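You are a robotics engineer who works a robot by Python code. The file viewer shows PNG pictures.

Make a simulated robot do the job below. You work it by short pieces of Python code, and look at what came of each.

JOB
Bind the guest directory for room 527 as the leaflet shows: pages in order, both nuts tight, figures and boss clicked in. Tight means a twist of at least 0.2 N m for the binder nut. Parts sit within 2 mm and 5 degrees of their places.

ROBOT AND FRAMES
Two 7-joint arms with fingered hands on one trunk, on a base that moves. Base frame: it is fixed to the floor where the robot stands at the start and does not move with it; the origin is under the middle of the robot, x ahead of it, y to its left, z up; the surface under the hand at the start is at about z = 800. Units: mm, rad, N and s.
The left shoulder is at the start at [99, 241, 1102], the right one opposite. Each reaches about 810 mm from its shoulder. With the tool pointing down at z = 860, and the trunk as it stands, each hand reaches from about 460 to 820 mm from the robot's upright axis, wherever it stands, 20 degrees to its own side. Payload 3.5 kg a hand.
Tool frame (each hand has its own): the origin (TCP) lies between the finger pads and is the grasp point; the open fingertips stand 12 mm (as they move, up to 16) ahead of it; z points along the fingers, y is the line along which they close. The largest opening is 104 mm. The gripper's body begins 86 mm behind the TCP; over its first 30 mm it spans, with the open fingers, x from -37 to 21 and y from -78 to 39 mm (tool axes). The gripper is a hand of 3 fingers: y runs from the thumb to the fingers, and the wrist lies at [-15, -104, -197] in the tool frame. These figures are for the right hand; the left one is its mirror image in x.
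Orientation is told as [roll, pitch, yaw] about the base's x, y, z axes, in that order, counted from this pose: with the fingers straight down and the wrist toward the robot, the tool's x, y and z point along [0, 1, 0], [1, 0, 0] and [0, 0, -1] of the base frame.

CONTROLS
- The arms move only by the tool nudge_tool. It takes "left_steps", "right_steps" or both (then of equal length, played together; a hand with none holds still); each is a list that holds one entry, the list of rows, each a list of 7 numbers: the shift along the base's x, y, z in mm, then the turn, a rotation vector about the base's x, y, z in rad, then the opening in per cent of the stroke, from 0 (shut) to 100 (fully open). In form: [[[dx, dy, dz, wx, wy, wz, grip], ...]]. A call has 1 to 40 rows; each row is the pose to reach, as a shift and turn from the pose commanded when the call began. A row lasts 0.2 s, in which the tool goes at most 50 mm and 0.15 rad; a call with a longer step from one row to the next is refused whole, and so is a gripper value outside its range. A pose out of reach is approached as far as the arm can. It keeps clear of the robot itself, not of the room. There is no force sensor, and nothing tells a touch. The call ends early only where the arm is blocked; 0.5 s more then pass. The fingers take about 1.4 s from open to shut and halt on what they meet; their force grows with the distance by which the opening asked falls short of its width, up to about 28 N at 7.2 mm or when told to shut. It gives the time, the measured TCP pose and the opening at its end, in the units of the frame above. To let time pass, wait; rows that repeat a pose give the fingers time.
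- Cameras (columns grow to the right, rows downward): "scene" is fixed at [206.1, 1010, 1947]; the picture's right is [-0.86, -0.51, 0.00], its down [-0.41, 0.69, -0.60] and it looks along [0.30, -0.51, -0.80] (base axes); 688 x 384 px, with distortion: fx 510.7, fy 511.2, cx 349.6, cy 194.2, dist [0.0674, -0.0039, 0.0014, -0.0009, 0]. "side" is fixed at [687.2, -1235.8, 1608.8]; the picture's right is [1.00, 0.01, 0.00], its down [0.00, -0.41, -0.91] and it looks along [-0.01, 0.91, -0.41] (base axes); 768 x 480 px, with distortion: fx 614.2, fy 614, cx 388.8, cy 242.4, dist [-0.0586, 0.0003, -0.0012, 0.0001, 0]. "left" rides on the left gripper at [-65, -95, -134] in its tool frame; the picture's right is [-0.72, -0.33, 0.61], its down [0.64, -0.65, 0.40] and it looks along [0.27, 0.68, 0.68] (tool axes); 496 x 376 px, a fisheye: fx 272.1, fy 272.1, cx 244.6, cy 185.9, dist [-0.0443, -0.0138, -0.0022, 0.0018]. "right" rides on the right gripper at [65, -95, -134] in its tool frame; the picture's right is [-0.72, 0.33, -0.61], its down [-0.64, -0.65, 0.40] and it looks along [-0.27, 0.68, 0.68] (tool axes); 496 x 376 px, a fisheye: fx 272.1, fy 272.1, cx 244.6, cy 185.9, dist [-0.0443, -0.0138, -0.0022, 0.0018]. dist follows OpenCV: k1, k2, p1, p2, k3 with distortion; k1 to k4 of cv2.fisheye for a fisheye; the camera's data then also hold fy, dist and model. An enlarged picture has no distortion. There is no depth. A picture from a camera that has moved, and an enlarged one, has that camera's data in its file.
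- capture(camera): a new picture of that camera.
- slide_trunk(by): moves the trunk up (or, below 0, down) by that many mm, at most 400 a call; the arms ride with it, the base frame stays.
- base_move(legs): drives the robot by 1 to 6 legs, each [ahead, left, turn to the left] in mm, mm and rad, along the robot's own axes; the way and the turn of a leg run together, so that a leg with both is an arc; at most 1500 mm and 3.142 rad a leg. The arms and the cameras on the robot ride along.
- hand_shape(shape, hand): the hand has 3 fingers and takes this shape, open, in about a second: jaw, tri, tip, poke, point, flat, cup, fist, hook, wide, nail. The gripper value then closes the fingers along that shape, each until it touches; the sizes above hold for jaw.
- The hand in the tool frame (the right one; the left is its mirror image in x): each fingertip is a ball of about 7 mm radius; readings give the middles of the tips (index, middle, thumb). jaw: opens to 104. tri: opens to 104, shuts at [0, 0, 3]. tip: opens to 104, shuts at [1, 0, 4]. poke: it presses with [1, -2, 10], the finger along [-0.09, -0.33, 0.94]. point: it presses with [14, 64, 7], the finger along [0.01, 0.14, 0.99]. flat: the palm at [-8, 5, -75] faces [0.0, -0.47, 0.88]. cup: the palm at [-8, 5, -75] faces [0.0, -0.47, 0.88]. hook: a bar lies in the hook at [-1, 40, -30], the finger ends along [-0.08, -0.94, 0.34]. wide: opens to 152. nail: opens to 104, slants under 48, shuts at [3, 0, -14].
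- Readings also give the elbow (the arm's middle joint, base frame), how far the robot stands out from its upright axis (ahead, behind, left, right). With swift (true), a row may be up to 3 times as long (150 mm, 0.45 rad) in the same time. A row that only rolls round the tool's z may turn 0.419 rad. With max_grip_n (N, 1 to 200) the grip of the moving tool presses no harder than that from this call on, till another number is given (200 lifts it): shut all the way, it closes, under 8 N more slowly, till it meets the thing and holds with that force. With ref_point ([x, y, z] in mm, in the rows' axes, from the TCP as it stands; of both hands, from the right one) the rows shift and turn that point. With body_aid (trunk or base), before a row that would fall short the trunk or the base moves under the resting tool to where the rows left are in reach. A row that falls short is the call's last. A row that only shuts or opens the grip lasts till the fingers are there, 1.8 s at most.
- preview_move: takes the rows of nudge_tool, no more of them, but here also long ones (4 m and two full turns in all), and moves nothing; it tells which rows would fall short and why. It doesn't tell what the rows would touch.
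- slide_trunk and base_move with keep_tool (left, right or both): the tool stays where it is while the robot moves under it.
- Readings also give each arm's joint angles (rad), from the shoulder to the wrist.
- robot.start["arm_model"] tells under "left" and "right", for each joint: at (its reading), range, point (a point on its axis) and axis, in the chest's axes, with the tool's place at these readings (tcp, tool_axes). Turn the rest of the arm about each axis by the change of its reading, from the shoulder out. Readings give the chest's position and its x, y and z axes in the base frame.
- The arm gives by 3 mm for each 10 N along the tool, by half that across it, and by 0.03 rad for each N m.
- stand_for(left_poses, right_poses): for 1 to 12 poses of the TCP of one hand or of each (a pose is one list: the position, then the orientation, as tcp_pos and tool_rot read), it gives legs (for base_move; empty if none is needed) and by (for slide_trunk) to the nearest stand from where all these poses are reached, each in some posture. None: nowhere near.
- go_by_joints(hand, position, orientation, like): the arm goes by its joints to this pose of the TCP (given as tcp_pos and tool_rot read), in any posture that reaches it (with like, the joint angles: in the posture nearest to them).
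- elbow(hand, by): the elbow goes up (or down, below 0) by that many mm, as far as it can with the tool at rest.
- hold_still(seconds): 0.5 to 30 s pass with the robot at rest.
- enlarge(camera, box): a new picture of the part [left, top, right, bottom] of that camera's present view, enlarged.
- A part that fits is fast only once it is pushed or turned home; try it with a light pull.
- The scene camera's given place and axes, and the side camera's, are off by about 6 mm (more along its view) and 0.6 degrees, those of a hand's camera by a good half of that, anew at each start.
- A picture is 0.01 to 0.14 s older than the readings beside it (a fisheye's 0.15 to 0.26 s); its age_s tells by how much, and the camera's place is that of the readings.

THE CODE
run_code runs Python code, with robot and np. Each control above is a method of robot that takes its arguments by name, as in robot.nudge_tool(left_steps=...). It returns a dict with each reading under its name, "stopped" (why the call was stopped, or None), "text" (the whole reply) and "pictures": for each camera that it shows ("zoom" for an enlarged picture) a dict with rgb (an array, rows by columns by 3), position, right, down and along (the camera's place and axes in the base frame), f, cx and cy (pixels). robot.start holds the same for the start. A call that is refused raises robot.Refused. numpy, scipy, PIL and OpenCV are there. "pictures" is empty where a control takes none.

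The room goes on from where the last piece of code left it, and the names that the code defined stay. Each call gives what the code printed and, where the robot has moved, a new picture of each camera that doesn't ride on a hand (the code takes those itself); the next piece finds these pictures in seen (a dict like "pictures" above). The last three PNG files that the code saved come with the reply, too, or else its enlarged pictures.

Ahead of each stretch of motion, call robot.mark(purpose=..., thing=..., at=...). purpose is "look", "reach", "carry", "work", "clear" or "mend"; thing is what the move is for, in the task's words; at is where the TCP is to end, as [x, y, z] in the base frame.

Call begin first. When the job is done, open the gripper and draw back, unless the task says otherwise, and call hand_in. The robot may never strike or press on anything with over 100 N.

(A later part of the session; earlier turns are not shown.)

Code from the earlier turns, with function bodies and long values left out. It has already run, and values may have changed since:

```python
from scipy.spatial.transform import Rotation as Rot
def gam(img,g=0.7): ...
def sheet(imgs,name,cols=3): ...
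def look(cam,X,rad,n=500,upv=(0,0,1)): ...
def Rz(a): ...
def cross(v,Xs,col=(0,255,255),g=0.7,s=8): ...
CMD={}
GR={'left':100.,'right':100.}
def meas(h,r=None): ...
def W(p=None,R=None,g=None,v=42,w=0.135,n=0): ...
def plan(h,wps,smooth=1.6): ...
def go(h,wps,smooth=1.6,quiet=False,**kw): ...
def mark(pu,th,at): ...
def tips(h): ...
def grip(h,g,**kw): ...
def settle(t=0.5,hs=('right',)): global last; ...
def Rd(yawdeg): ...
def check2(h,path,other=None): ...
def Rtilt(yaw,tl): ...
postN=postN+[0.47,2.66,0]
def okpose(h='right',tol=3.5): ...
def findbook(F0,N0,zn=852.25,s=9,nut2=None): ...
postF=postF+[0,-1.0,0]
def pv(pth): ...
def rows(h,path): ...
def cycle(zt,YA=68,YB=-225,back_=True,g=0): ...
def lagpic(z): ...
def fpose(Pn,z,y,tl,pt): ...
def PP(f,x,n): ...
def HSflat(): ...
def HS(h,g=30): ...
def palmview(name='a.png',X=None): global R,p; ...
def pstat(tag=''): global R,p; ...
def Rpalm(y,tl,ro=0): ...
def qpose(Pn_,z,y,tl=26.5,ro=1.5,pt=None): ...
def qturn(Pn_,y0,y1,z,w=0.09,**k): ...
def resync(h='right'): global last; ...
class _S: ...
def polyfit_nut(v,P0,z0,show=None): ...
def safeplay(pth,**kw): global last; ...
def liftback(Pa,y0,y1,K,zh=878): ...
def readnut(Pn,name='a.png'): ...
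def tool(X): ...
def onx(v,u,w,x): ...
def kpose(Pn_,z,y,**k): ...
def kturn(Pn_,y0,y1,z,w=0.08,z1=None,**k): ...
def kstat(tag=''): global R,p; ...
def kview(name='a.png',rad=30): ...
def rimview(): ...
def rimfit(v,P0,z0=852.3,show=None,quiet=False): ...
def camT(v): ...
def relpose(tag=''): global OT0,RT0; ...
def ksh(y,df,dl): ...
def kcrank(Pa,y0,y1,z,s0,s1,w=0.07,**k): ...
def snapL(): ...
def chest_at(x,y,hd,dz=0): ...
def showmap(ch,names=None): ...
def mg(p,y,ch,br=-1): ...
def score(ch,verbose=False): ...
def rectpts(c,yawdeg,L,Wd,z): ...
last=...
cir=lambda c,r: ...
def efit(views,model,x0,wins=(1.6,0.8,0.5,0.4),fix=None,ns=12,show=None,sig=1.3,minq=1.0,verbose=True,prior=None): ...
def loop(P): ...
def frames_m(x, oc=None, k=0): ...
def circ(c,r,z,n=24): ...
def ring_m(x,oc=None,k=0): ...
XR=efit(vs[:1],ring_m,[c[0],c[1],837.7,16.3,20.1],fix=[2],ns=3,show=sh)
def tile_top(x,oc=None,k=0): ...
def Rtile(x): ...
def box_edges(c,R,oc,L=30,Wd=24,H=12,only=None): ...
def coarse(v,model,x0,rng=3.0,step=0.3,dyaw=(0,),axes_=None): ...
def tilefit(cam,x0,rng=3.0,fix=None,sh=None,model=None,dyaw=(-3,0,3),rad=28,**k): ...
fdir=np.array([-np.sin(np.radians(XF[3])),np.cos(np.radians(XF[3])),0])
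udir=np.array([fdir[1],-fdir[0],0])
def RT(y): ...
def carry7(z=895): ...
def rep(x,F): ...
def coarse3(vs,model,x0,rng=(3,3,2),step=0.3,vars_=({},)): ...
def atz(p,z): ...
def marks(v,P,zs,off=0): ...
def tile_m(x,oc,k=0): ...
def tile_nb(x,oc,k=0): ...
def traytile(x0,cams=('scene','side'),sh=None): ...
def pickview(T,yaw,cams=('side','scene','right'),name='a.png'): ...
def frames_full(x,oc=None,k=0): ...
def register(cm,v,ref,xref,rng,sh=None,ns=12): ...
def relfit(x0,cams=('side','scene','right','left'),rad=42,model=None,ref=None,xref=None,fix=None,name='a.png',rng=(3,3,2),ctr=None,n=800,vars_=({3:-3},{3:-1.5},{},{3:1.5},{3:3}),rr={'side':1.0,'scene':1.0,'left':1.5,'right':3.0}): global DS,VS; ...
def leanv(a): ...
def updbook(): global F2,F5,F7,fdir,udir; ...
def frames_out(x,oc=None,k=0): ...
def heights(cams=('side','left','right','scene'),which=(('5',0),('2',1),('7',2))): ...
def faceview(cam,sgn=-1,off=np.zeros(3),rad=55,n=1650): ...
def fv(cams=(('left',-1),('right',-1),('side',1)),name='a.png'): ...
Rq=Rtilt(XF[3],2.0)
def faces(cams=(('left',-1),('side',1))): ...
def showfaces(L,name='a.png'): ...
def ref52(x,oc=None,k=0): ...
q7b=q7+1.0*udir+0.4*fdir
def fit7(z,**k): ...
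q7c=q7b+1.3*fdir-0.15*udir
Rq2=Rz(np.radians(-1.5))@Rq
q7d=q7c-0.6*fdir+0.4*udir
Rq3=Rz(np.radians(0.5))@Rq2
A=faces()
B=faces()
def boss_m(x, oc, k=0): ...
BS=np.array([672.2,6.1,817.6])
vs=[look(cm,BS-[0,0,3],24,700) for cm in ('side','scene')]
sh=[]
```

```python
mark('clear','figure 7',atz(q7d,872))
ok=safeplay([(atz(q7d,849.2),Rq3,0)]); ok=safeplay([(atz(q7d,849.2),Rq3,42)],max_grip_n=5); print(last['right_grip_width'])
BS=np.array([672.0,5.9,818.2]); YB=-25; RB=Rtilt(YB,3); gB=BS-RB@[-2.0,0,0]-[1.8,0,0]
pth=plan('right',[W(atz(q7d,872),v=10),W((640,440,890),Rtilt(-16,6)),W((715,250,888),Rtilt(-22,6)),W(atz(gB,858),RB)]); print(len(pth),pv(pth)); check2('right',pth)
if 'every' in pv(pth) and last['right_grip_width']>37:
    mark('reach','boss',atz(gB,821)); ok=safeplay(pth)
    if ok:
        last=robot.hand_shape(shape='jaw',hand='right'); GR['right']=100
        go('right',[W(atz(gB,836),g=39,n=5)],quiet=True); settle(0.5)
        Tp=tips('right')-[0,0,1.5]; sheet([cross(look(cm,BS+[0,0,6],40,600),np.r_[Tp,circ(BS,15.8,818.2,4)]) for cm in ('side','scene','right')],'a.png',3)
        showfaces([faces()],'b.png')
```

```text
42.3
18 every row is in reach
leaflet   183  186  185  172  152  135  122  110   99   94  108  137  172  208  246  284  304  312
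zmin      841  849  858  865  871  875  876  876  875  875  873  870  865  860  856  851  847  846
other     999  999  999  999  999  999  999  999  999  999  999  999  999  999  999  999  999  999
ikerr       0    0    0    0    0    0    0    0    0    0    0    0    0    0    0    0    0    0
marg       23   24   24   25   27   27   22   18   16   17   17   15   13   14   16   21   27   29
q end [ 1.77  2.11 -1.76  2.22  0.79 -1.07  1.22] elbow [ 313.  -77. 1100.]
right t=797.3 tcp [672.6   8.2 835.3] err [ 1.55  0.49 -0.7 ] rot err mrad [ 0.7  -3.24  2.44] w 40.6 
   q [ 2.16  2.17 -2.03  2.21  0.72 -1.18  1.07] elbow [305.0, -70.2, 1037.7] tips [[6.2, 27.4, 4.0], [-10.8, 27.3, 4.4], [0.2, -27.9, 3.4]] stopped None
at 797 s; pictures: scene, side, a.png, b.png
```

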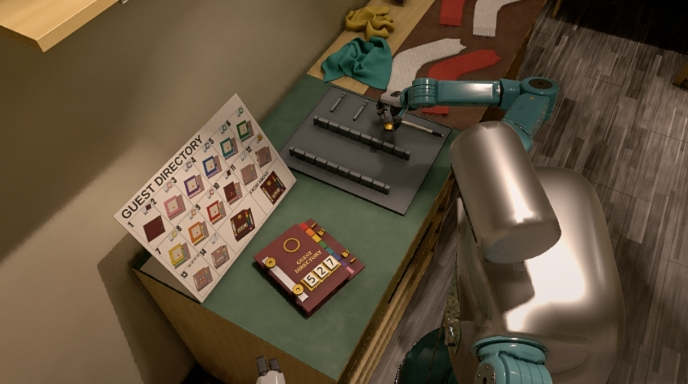

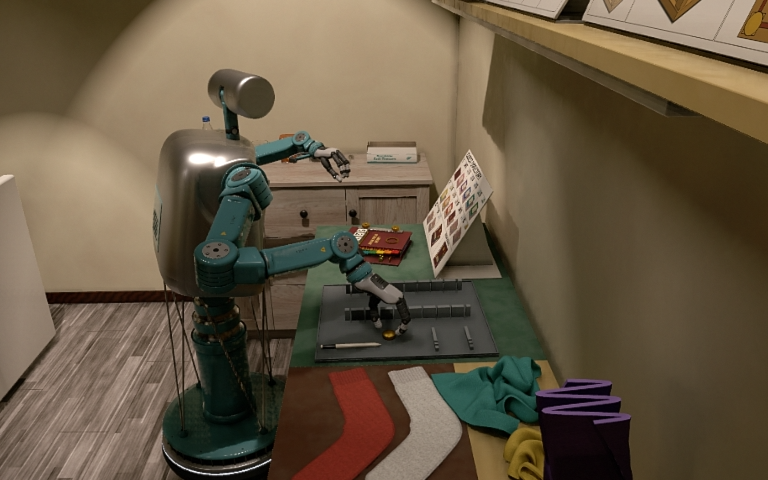

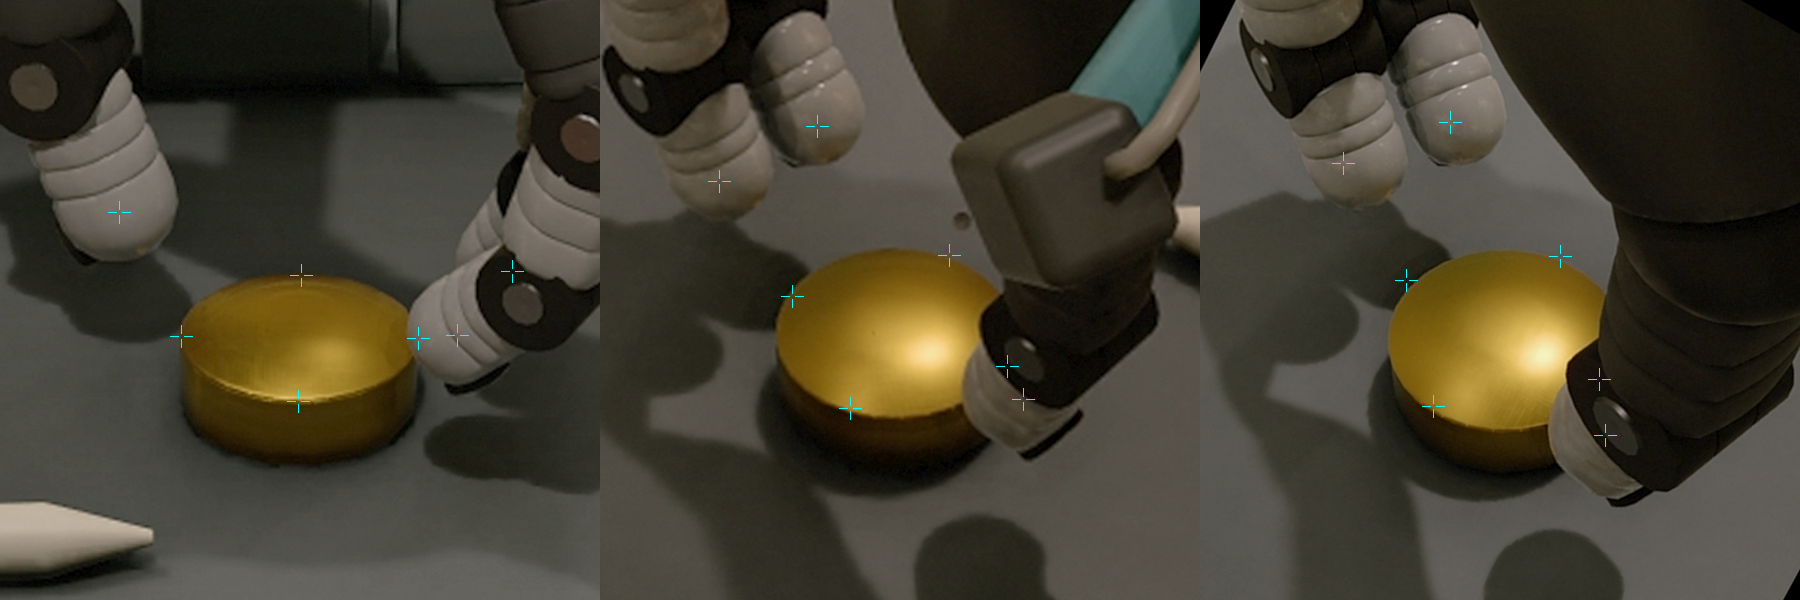

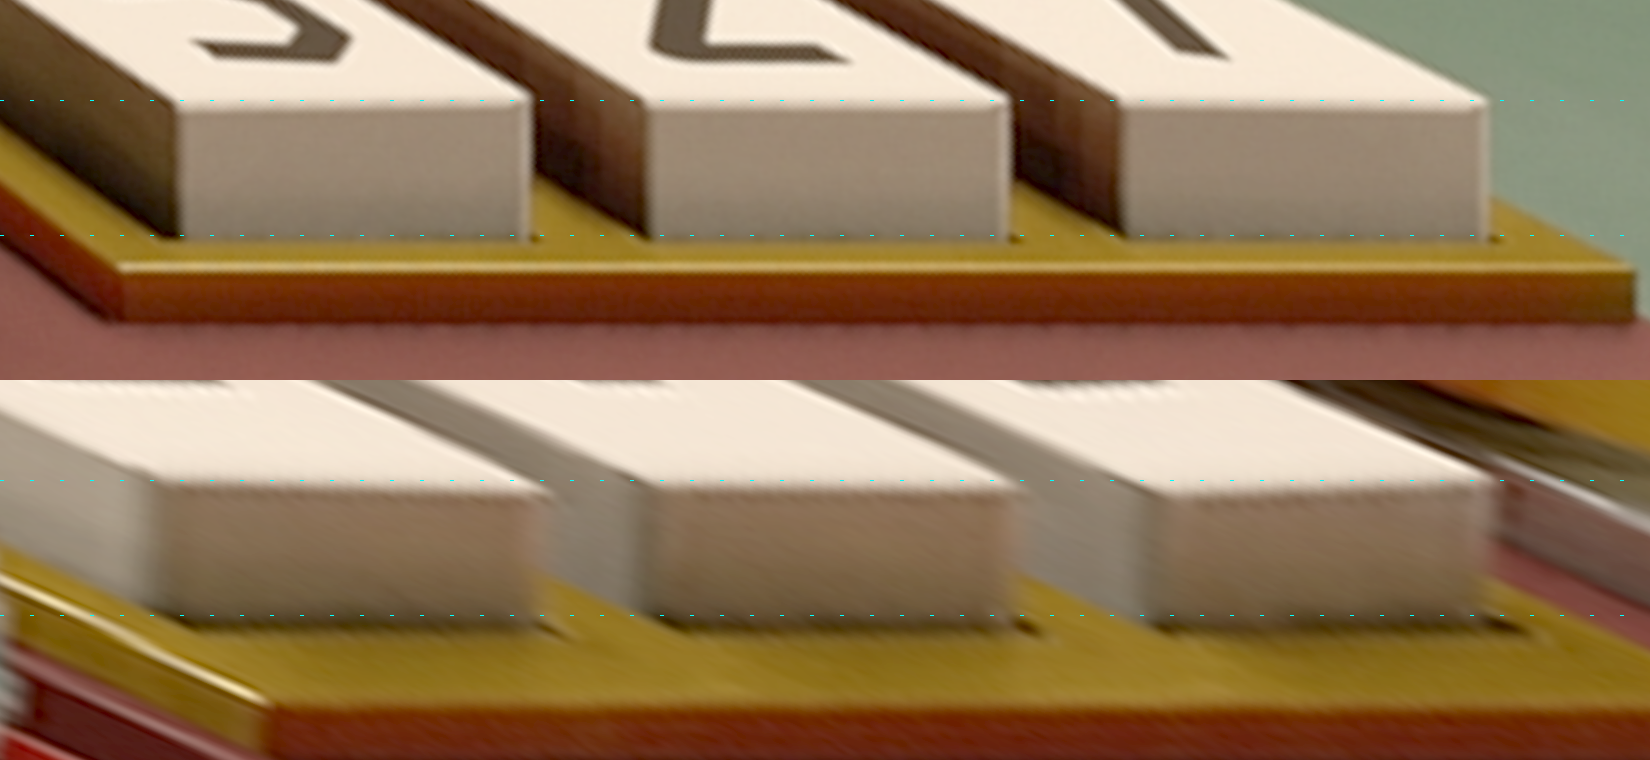

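```python
def bossfit(cams,x0,fix=(2,3),sh=None,rng=3.0):
    vs=[look(cm,np.array(x0[:3])-[0,0,3],26,700) for cm in cams]; x=coarse(vs[0],boss_m,x0,rng,0.3)
    return efit(vs,boss_m,x,ns=3,show=sh,wins=(0.8,0.5,0.35),fix=list(fix))
sh=[]; xb=bossfit(['right'],[*BS,15.8],sh=sh); p,R=meas('right'); d=(xb[:3]-p)@Rd(YB); print('boss in level tool axes',d)
RB=Rtilt(YB,2); corr=Rd(YB)@np.array([d[0]+2.0-0.6,d[1]+0.8,0]); print(corr)
if np.linalg.norm(corr)<3.5:
    gB2=gB+corr; go('right',[W(atz(gB2,821.8),RB,v=7)],smooth=1.0,quiet=True); grip('right',0,max_grip_n=5,quiet=True); settle(0.5)
    xb=bossfit(['right'],[*xb[:3],15.8],sh=sh); p,R=meas('right'); tin=(xb[:3]-p)@R; print('boss in tool',tin)
    sh.append(gam(look('side',BS,32,700)['rgb']))
sheet(sh,'a.png',3)
```

```text
fit [670.97   6.47 818.2   15.8 ] med res 0.089 inl 0.82 n 71
boss in level tool axes [-2.25 -0.75 17.1 ]
[-0.31 -0.8   0.  ]
right t=800.5 tcp [671.6   6.9 822. ] err [ 0.87 -0.02  0.2 ] rot err mrad [ 5.4  -2.62  1.54] w 28.0 
   q [ 2.15  2.16 -2.07  2.18  0.71 -1.15  1.08] elbow [307.5, -71.6, 1036.2] tips [[6.4, 21.3, 3.5], [-11.3, 20.2, 4.2], [-0.1, -20.7, 2.4]] stopped None
  fit [672.81   5.71 818.2   15.8 ] med res 0.107 inl 0.73 n 67
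boss in tool [-0.59  1.47  3.85]
at 801 s; pictures: scene, side
```

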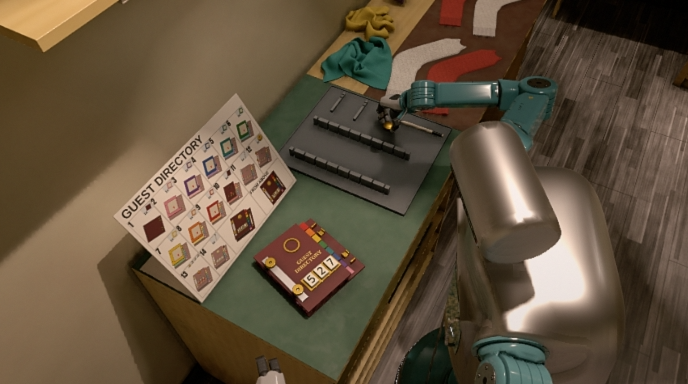

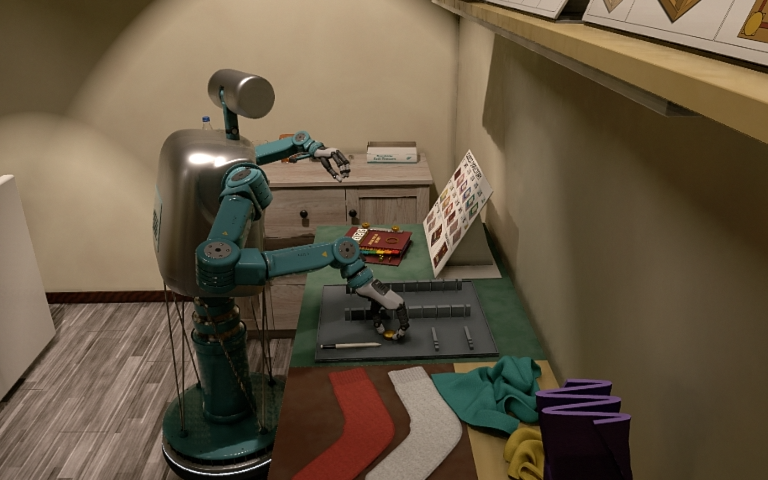

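```python
v,w=findbook(postF,postN,852.25,4,nut2=852.35); updbook()
c=np.r_[XR[:2],837.9]; s3=[]; XR=efit([look('scene',c,28,700)],ring_m,[*c,16.48,20.14],fix=[2],ns=3,show=s3); RG=np.array(XR[:3])
sheet(sh[1:]+s3+[gam(look('scene',BS,32,700)['rgb'])],'a.png',2)
YR=-20; Rp=Rtilt(YR,2); ph=atz(RG,856)-Rp@tin-[1.3,0.3,0]; c=CMD['right'][0]
pth=plan('right',[W(c+[0,0,14],v=9),W(c+[10,12,56],v=30),W((720,250,888),Rtilt(-22,4)),W(ph+[4,-22,22],Rp),W(ph,Rp,v=16)])
print(len(pth),ph,pv(pth)); check2('right',pth,[(*CMD['left'],14)])
```

```text
scores 0.80 0.77
book [590.97 609.85 849.1 ] [688.2  585.02 849.1 ] dist 100.35 yaw -14.32
  fit [677.27 513.12 837.9   16.46  20.13] med res 0.032 inl 1.00 n 144
19 [674.67 513.93 859.8 ] every row is in reach
leaflet   299  302  304  301  279  241  205  169  135  108   94   96   99  103  107  110  108  104  103
zmin      814  822  840  860  869  870  872  874  875  876  876  875  874  873  872  869  861  852  849
other     651  651  648  636  607  570  533  496  460  423  385  347  309  271  233  200  181  171  167
ikerr       0    0    0    0    0    0    0    0    0    0    0    0    0    0    0    0    0    0    0
marg       32   32   30   28   23   19   16   16   18   21   24   21   17   15   15   16   18   21   22
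q end [ 1.85  0.38 -1.79  1.83  1.03 -1.78  2.22] elbow [ 618.  269. 1111.]
at 801 s; pictures: scene, side, a.png
```

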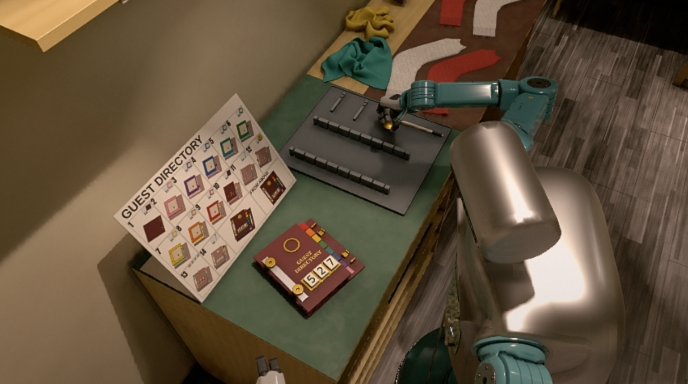

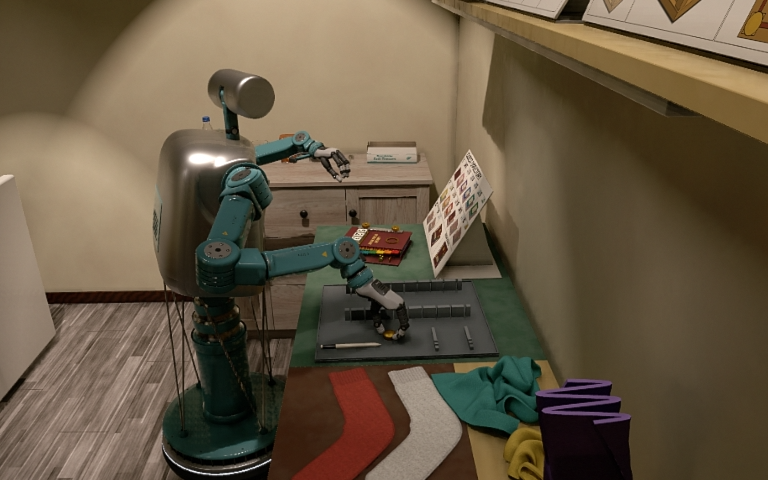

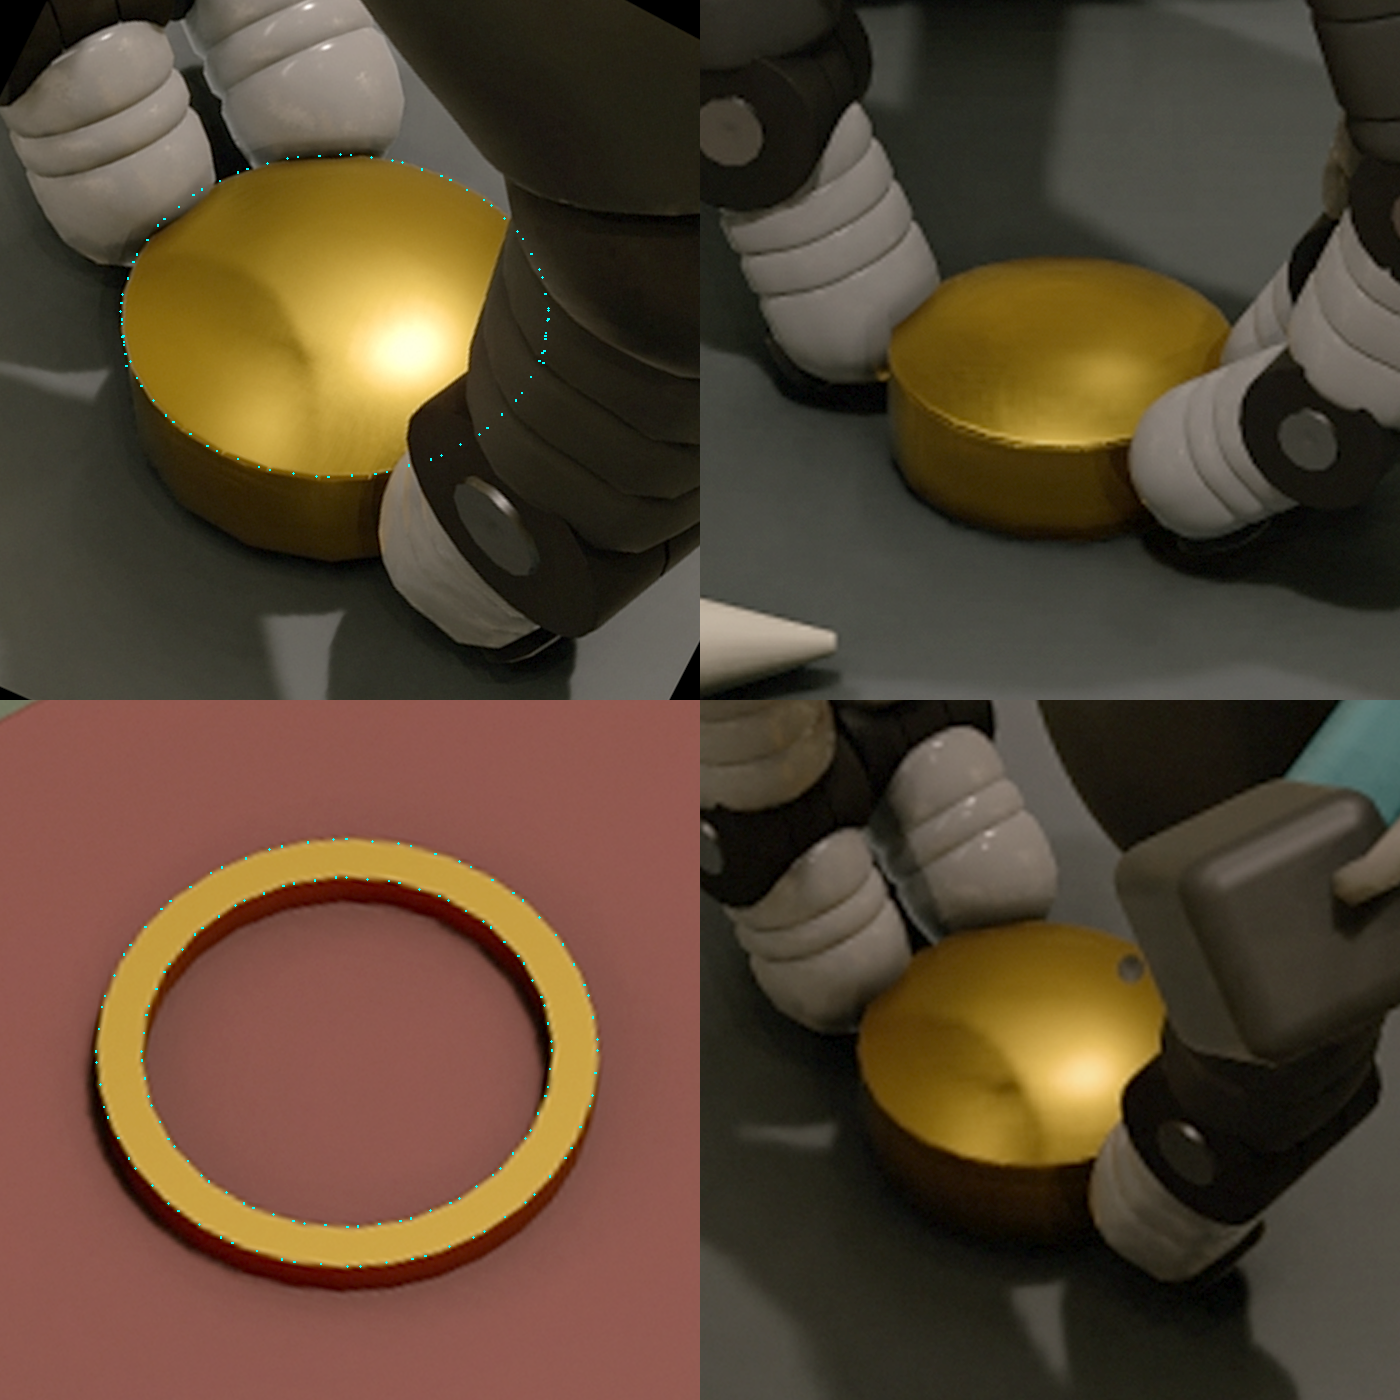

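```python
ph=ph-[0,0,4]
pth=plan('right',[W(c+[0,0,14],v=8),W(c+[10,12,56],v=30),W((720,250,888),Rtilt(-22,4)),W(ph+[4,-22,26],Rp),W(ph+[0,0,8],Rp,v=18),W(ph,Rp,v=7)])
mark('carry','boss',atz(ph,849))
ok=safeplay(pth[:3]); print(last['right_grip_width'])
if ok and last['right_grip_width']>20:
    ok=safeplay(pth[3:]); settle(0.6); okpose()
def boss6(x,oc,k=0):
    # x: cx,cy,z rim, r, lean rotvec x,y
    R=Rot.from_rotvec(np.radians([x[4],x[5],0])).as_matrix(); c=np.array(x[:3]); P=c+circ([0,0],x[3],0)@R.T; E=loop(P)
    d=c-oc; s=np.cross(R[:,2],d); s/=np.linalg.norm(s)
    for sg in (1,-1):
        a=c+sg*x[3]*s; E+=[(a-R[:,2]*h,a-R[:,2]*(h+2.2)) for h in (0.3,2.5,4.7)]
    return E
def fitboss(z,cams=('side','scene','right','left'),rng=(3,3,2),**k):
    x=relfit([*RG[:2],z,15.8,0,0],cams=cams,rad=32,model=boss6,ref=ring_m,xref=np.array(XR),fix=[3],rng=rng,vars_=({},),ctr=RG+[0,0,5],rr={'side':0.8,'scene':0.5,'left':1.5,'right':3.0},**k)
    d=x[:3]-RG; t=Rot.from_rotvec(np.radians([x[4],x[5],0])).as_matrix()[:,2]; print('rel ring: du %.2f dl %.2f rim over ring top %.2f lean u %.1f l %.1f'%(d@udir,d@fdir,d[2],np.degrees(t@udir),np.degrees(t@fdir))); return x
xb=fitboss(852.5)
```

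```text
26.2
right t=806.0 tcp [675.6 512.7 855.3] err [ 0.93 -1.23 -0.5 ] rot err mrad [ 4.66 -1.8  -1.76] w 26.1 
   q [ 1.94  0.36 -1.91  1.82  1.1  -1.69  2.27] elbow [612.4, 276.9, 1133.1] tips [[6.4, 21.3, 3.5], [-10.4, 18.8, 4.3], [-0.1, -20.7, 2.4]] stopped None
  offsets {'side': [0.04, -0.21, -0.49], 'scene': [0.12, -0.11, 0.1], 'right': [-2.75, -2.5, 0.32], 'left': [-1.07, -0.9, -0.34]}
  fit [677.01 514.65 852.94  15.8    0.07   1.14] med res 0.130 inl 0.70 n 333
rel ring: du -0.63 dl 1.42 rim over ring top 15.04 lean u 1.1 l 0.2
at 806 s; pictures: scene, side, a.png
```

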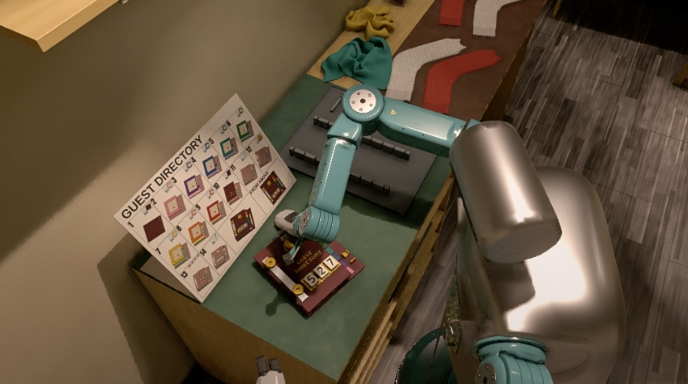

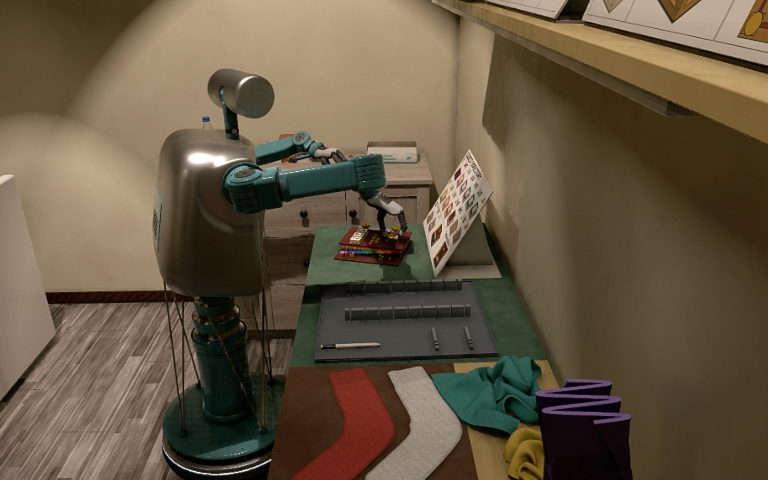

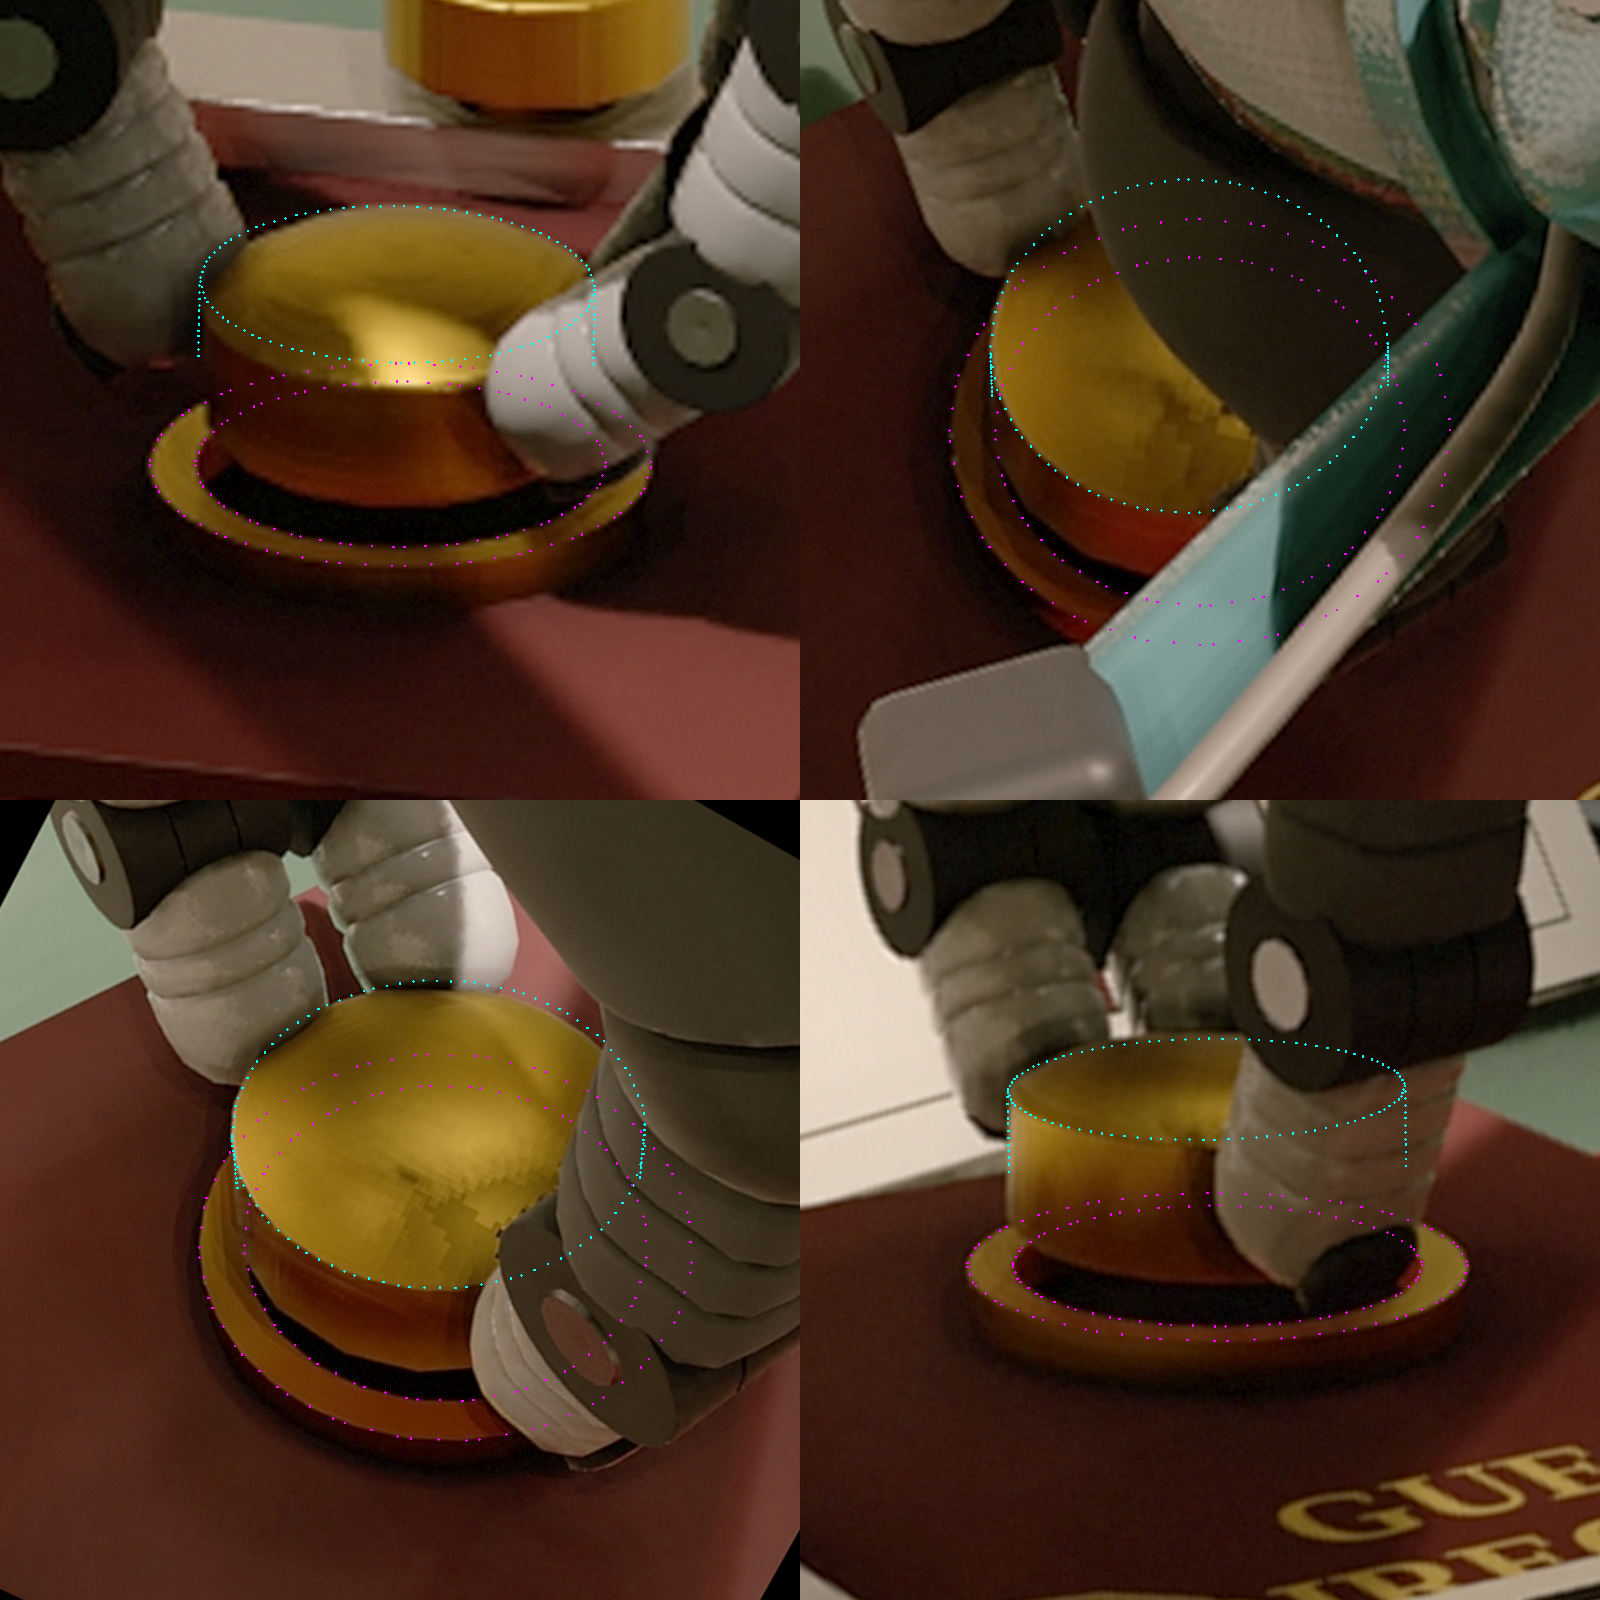

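```python
def boss6(x,oc,k=0):
    R=Rot.from_rotvec(np.radians([x[4],x[5],0])).as_matrix(); c=np.array(x[:3]); d=c-oc; el=np.degrees(np.arcsin(-d[2]/np.linalg.norm(d))); a0=np.arctan2(-d[1],-d[0])
    t=a0+np.radians(np.linspace(-90,90,17) if el<40 else np.linspace(-180,180,25)); P=c+np.c_[x[3]*np.cos(t),x[3]*np.sin(t),0*t]@R.T; E=[(P[i],P[i+1]) for i in range(len(P)-1)]
    s=np.cross(R[:,2],d); s/=np.linalg.norm(s)
    for sg in (1,-1):
        a=c+sg*x[3]*s; E+=[(a-R[:,2]*h,a-R[:,2]*(h+2.2)) for h in (0.3,2.5,4.7)]
    return E
def fitboss(z,cams=('side','scene','right','left'),rng=(1.8,1.8,1.5),vars_=({},),**k):
    x=relfit([*RG[:2],z,15.8,0,0],cams=cams,rad=32,model=boss6,ref=ring_m,xref=np.array(XR),fix=[3],rng=rng,vars_=vars_,ctr=RG+[0,0,5],rr={'side':0.8,'scene':0.5,'left':1.5,'right':3.0},**k)
    d=x[:3]-RG; t=Rot.from_rotvec(np.radians([x[4],x[5],0])).as_matrix()[:,2]; print('rel ring: du %.2f dl %.2f rim over ring top %.2f lean u %.1f l %.1f'%(d@udir,d@fdir,d[2],np.degrees(t@udir),np.degrees(t@fdir))); return x
xb=fitboss(851.6,vars_=[{4:a,5:b} for a in (0,2.5,5) for b in (-2,0,2)])
```

```text
offsets {'side': [0.05, -0.22, -0.5], 'scene': [0.1, -0.1, 0.09], 'right': [-2.77, -2.47, 0.41], 'left': [-1.08, -0.91, -0.34]}
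  fit [677.23 514.44 851.89  15.8    3.23  -1.16] med res 0.105 inl 0.78 n 294
rel ring: du -0.37 dl 1.27 rim over ring top 13.99 lean u -0.3 l -3.4
at 806 s; pictures: a.png
```

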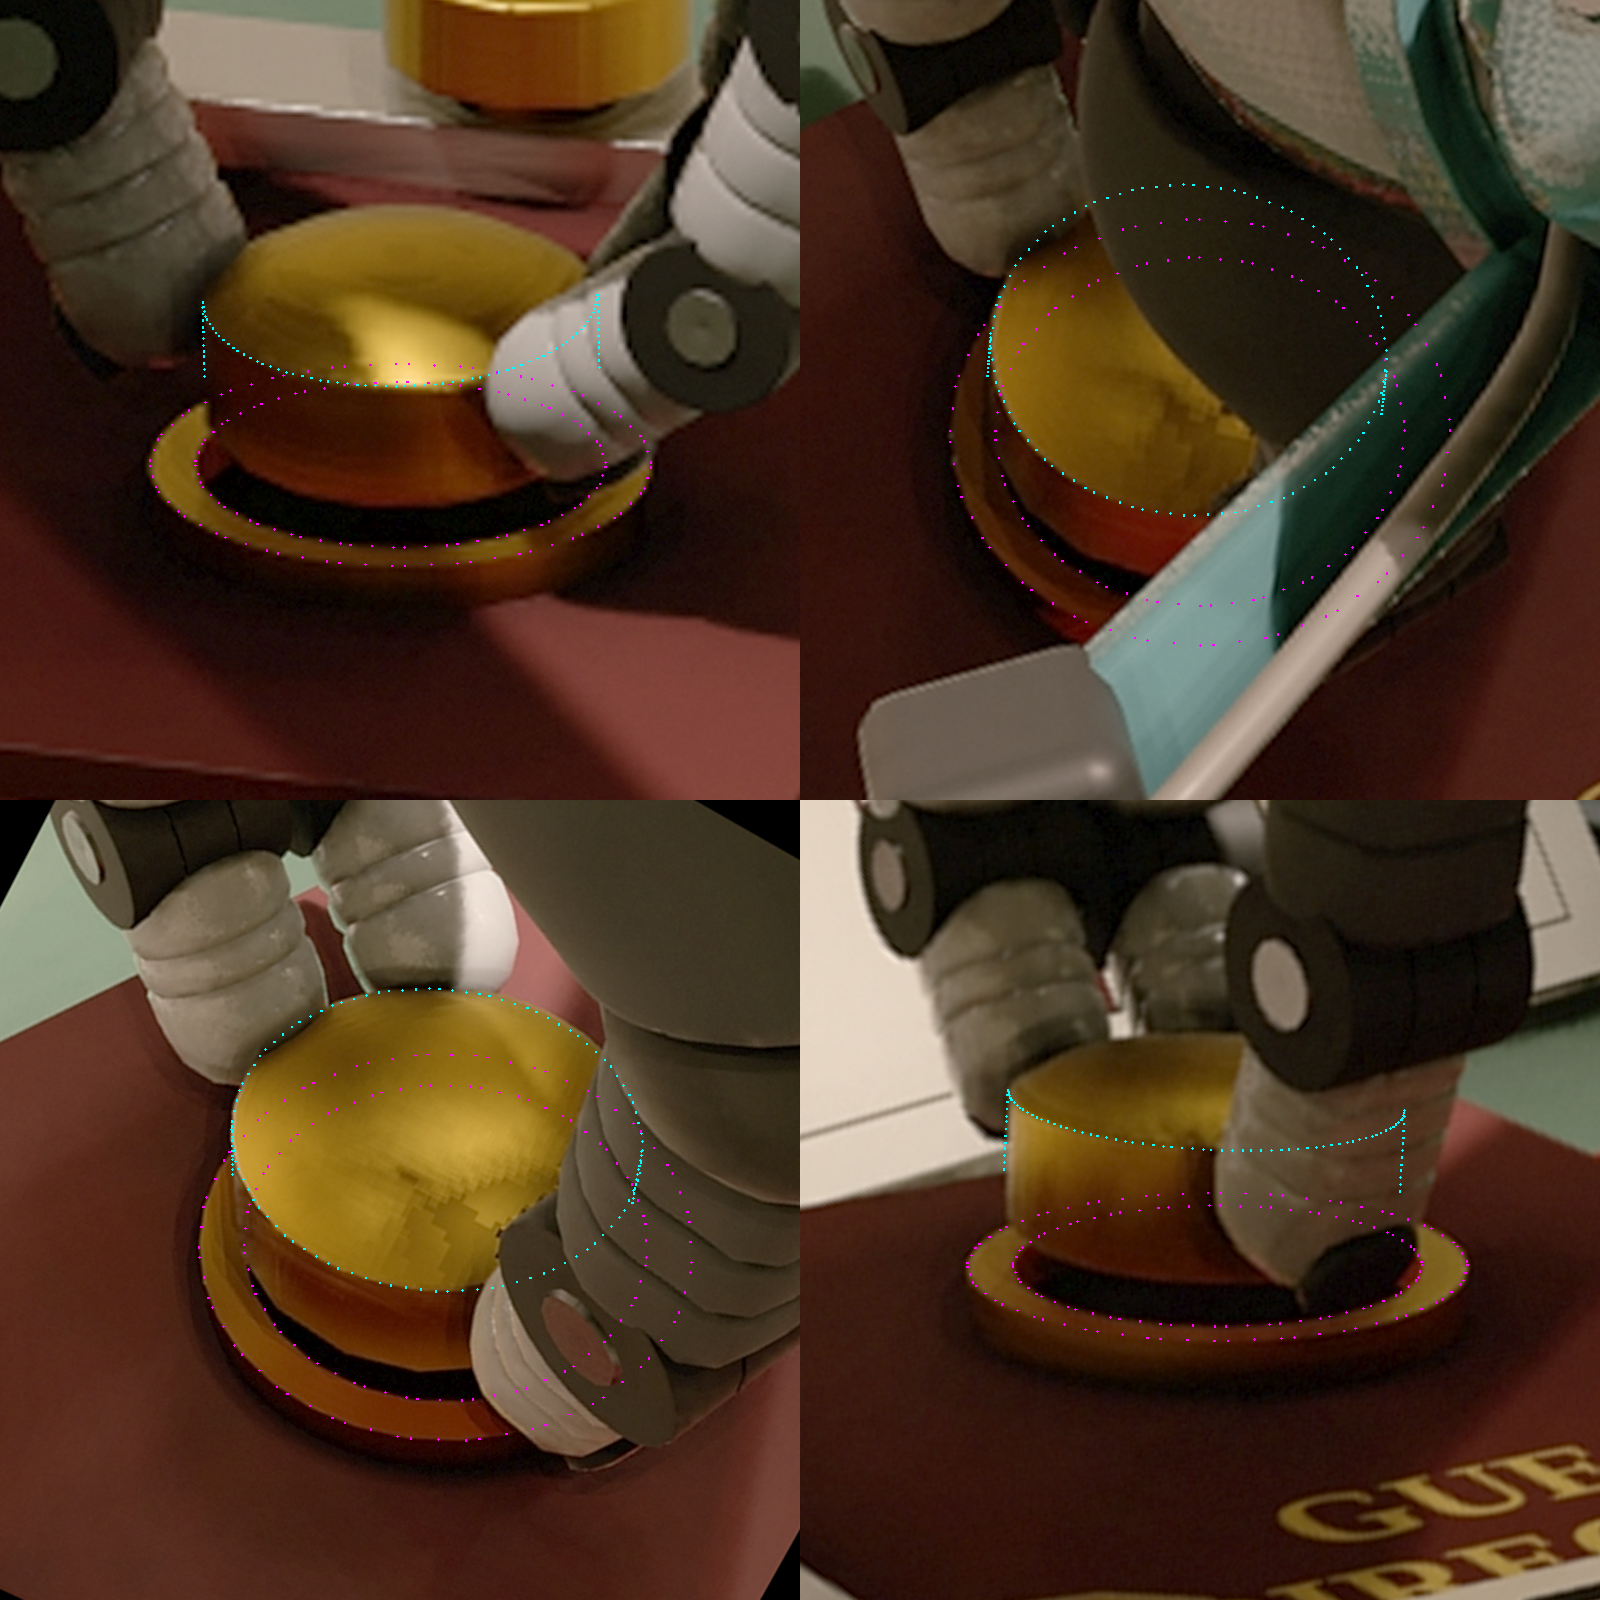

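```python
p0,R0=CMD['right']; pb=p0-1.15*fdir+0.35*udir; Rb=Rot.from_rotvec(np.radians(-2.8)*udir).as_matrix()@R0
ok=safeplay([(pb-[0,0,z],Rb,0) for z in (1.2,3.3,5.5)]); settle(0.5)
xb=fitboss(846.8,vars_=[{4:a,5:b} for a in (-3,0,3) for b in (-3,0,3)])
```

```text
right t=807.5 tcp [675.3 512.9 850.3] err [0.58 0.17 0.  ] rot err mrad [ 3.35 -1.51  0.4 ] w 26.1 
   q [ 1.93  0.33 -1.92  1.78  1.11 -1.71  2.24] elbow [613.9, 284.4, 1128.4] tips [[6.4, 21.3, 3.5], [-10.4, 18.8, 4.3], [-0.1, -20.7, 2.4]] stopped None
  offsets {'side': [0.07, -0.21, -0.48], 'scene': [0.18, -0.1, 0.12], 'right': [-1.16, -2.31, 0.76], 'left': [-1.06, -0.87, -0.38]}
  fit [677.09 512.97 846.22  15.8    0.75   0.08] med res 0.119 inl 0.72 n 299
rel ring: du -0.14 dl -0.20 rim over ring top 8.32 lean u 0.3 l -0.7
at 808 s; pictures: scene, side, a.png
```

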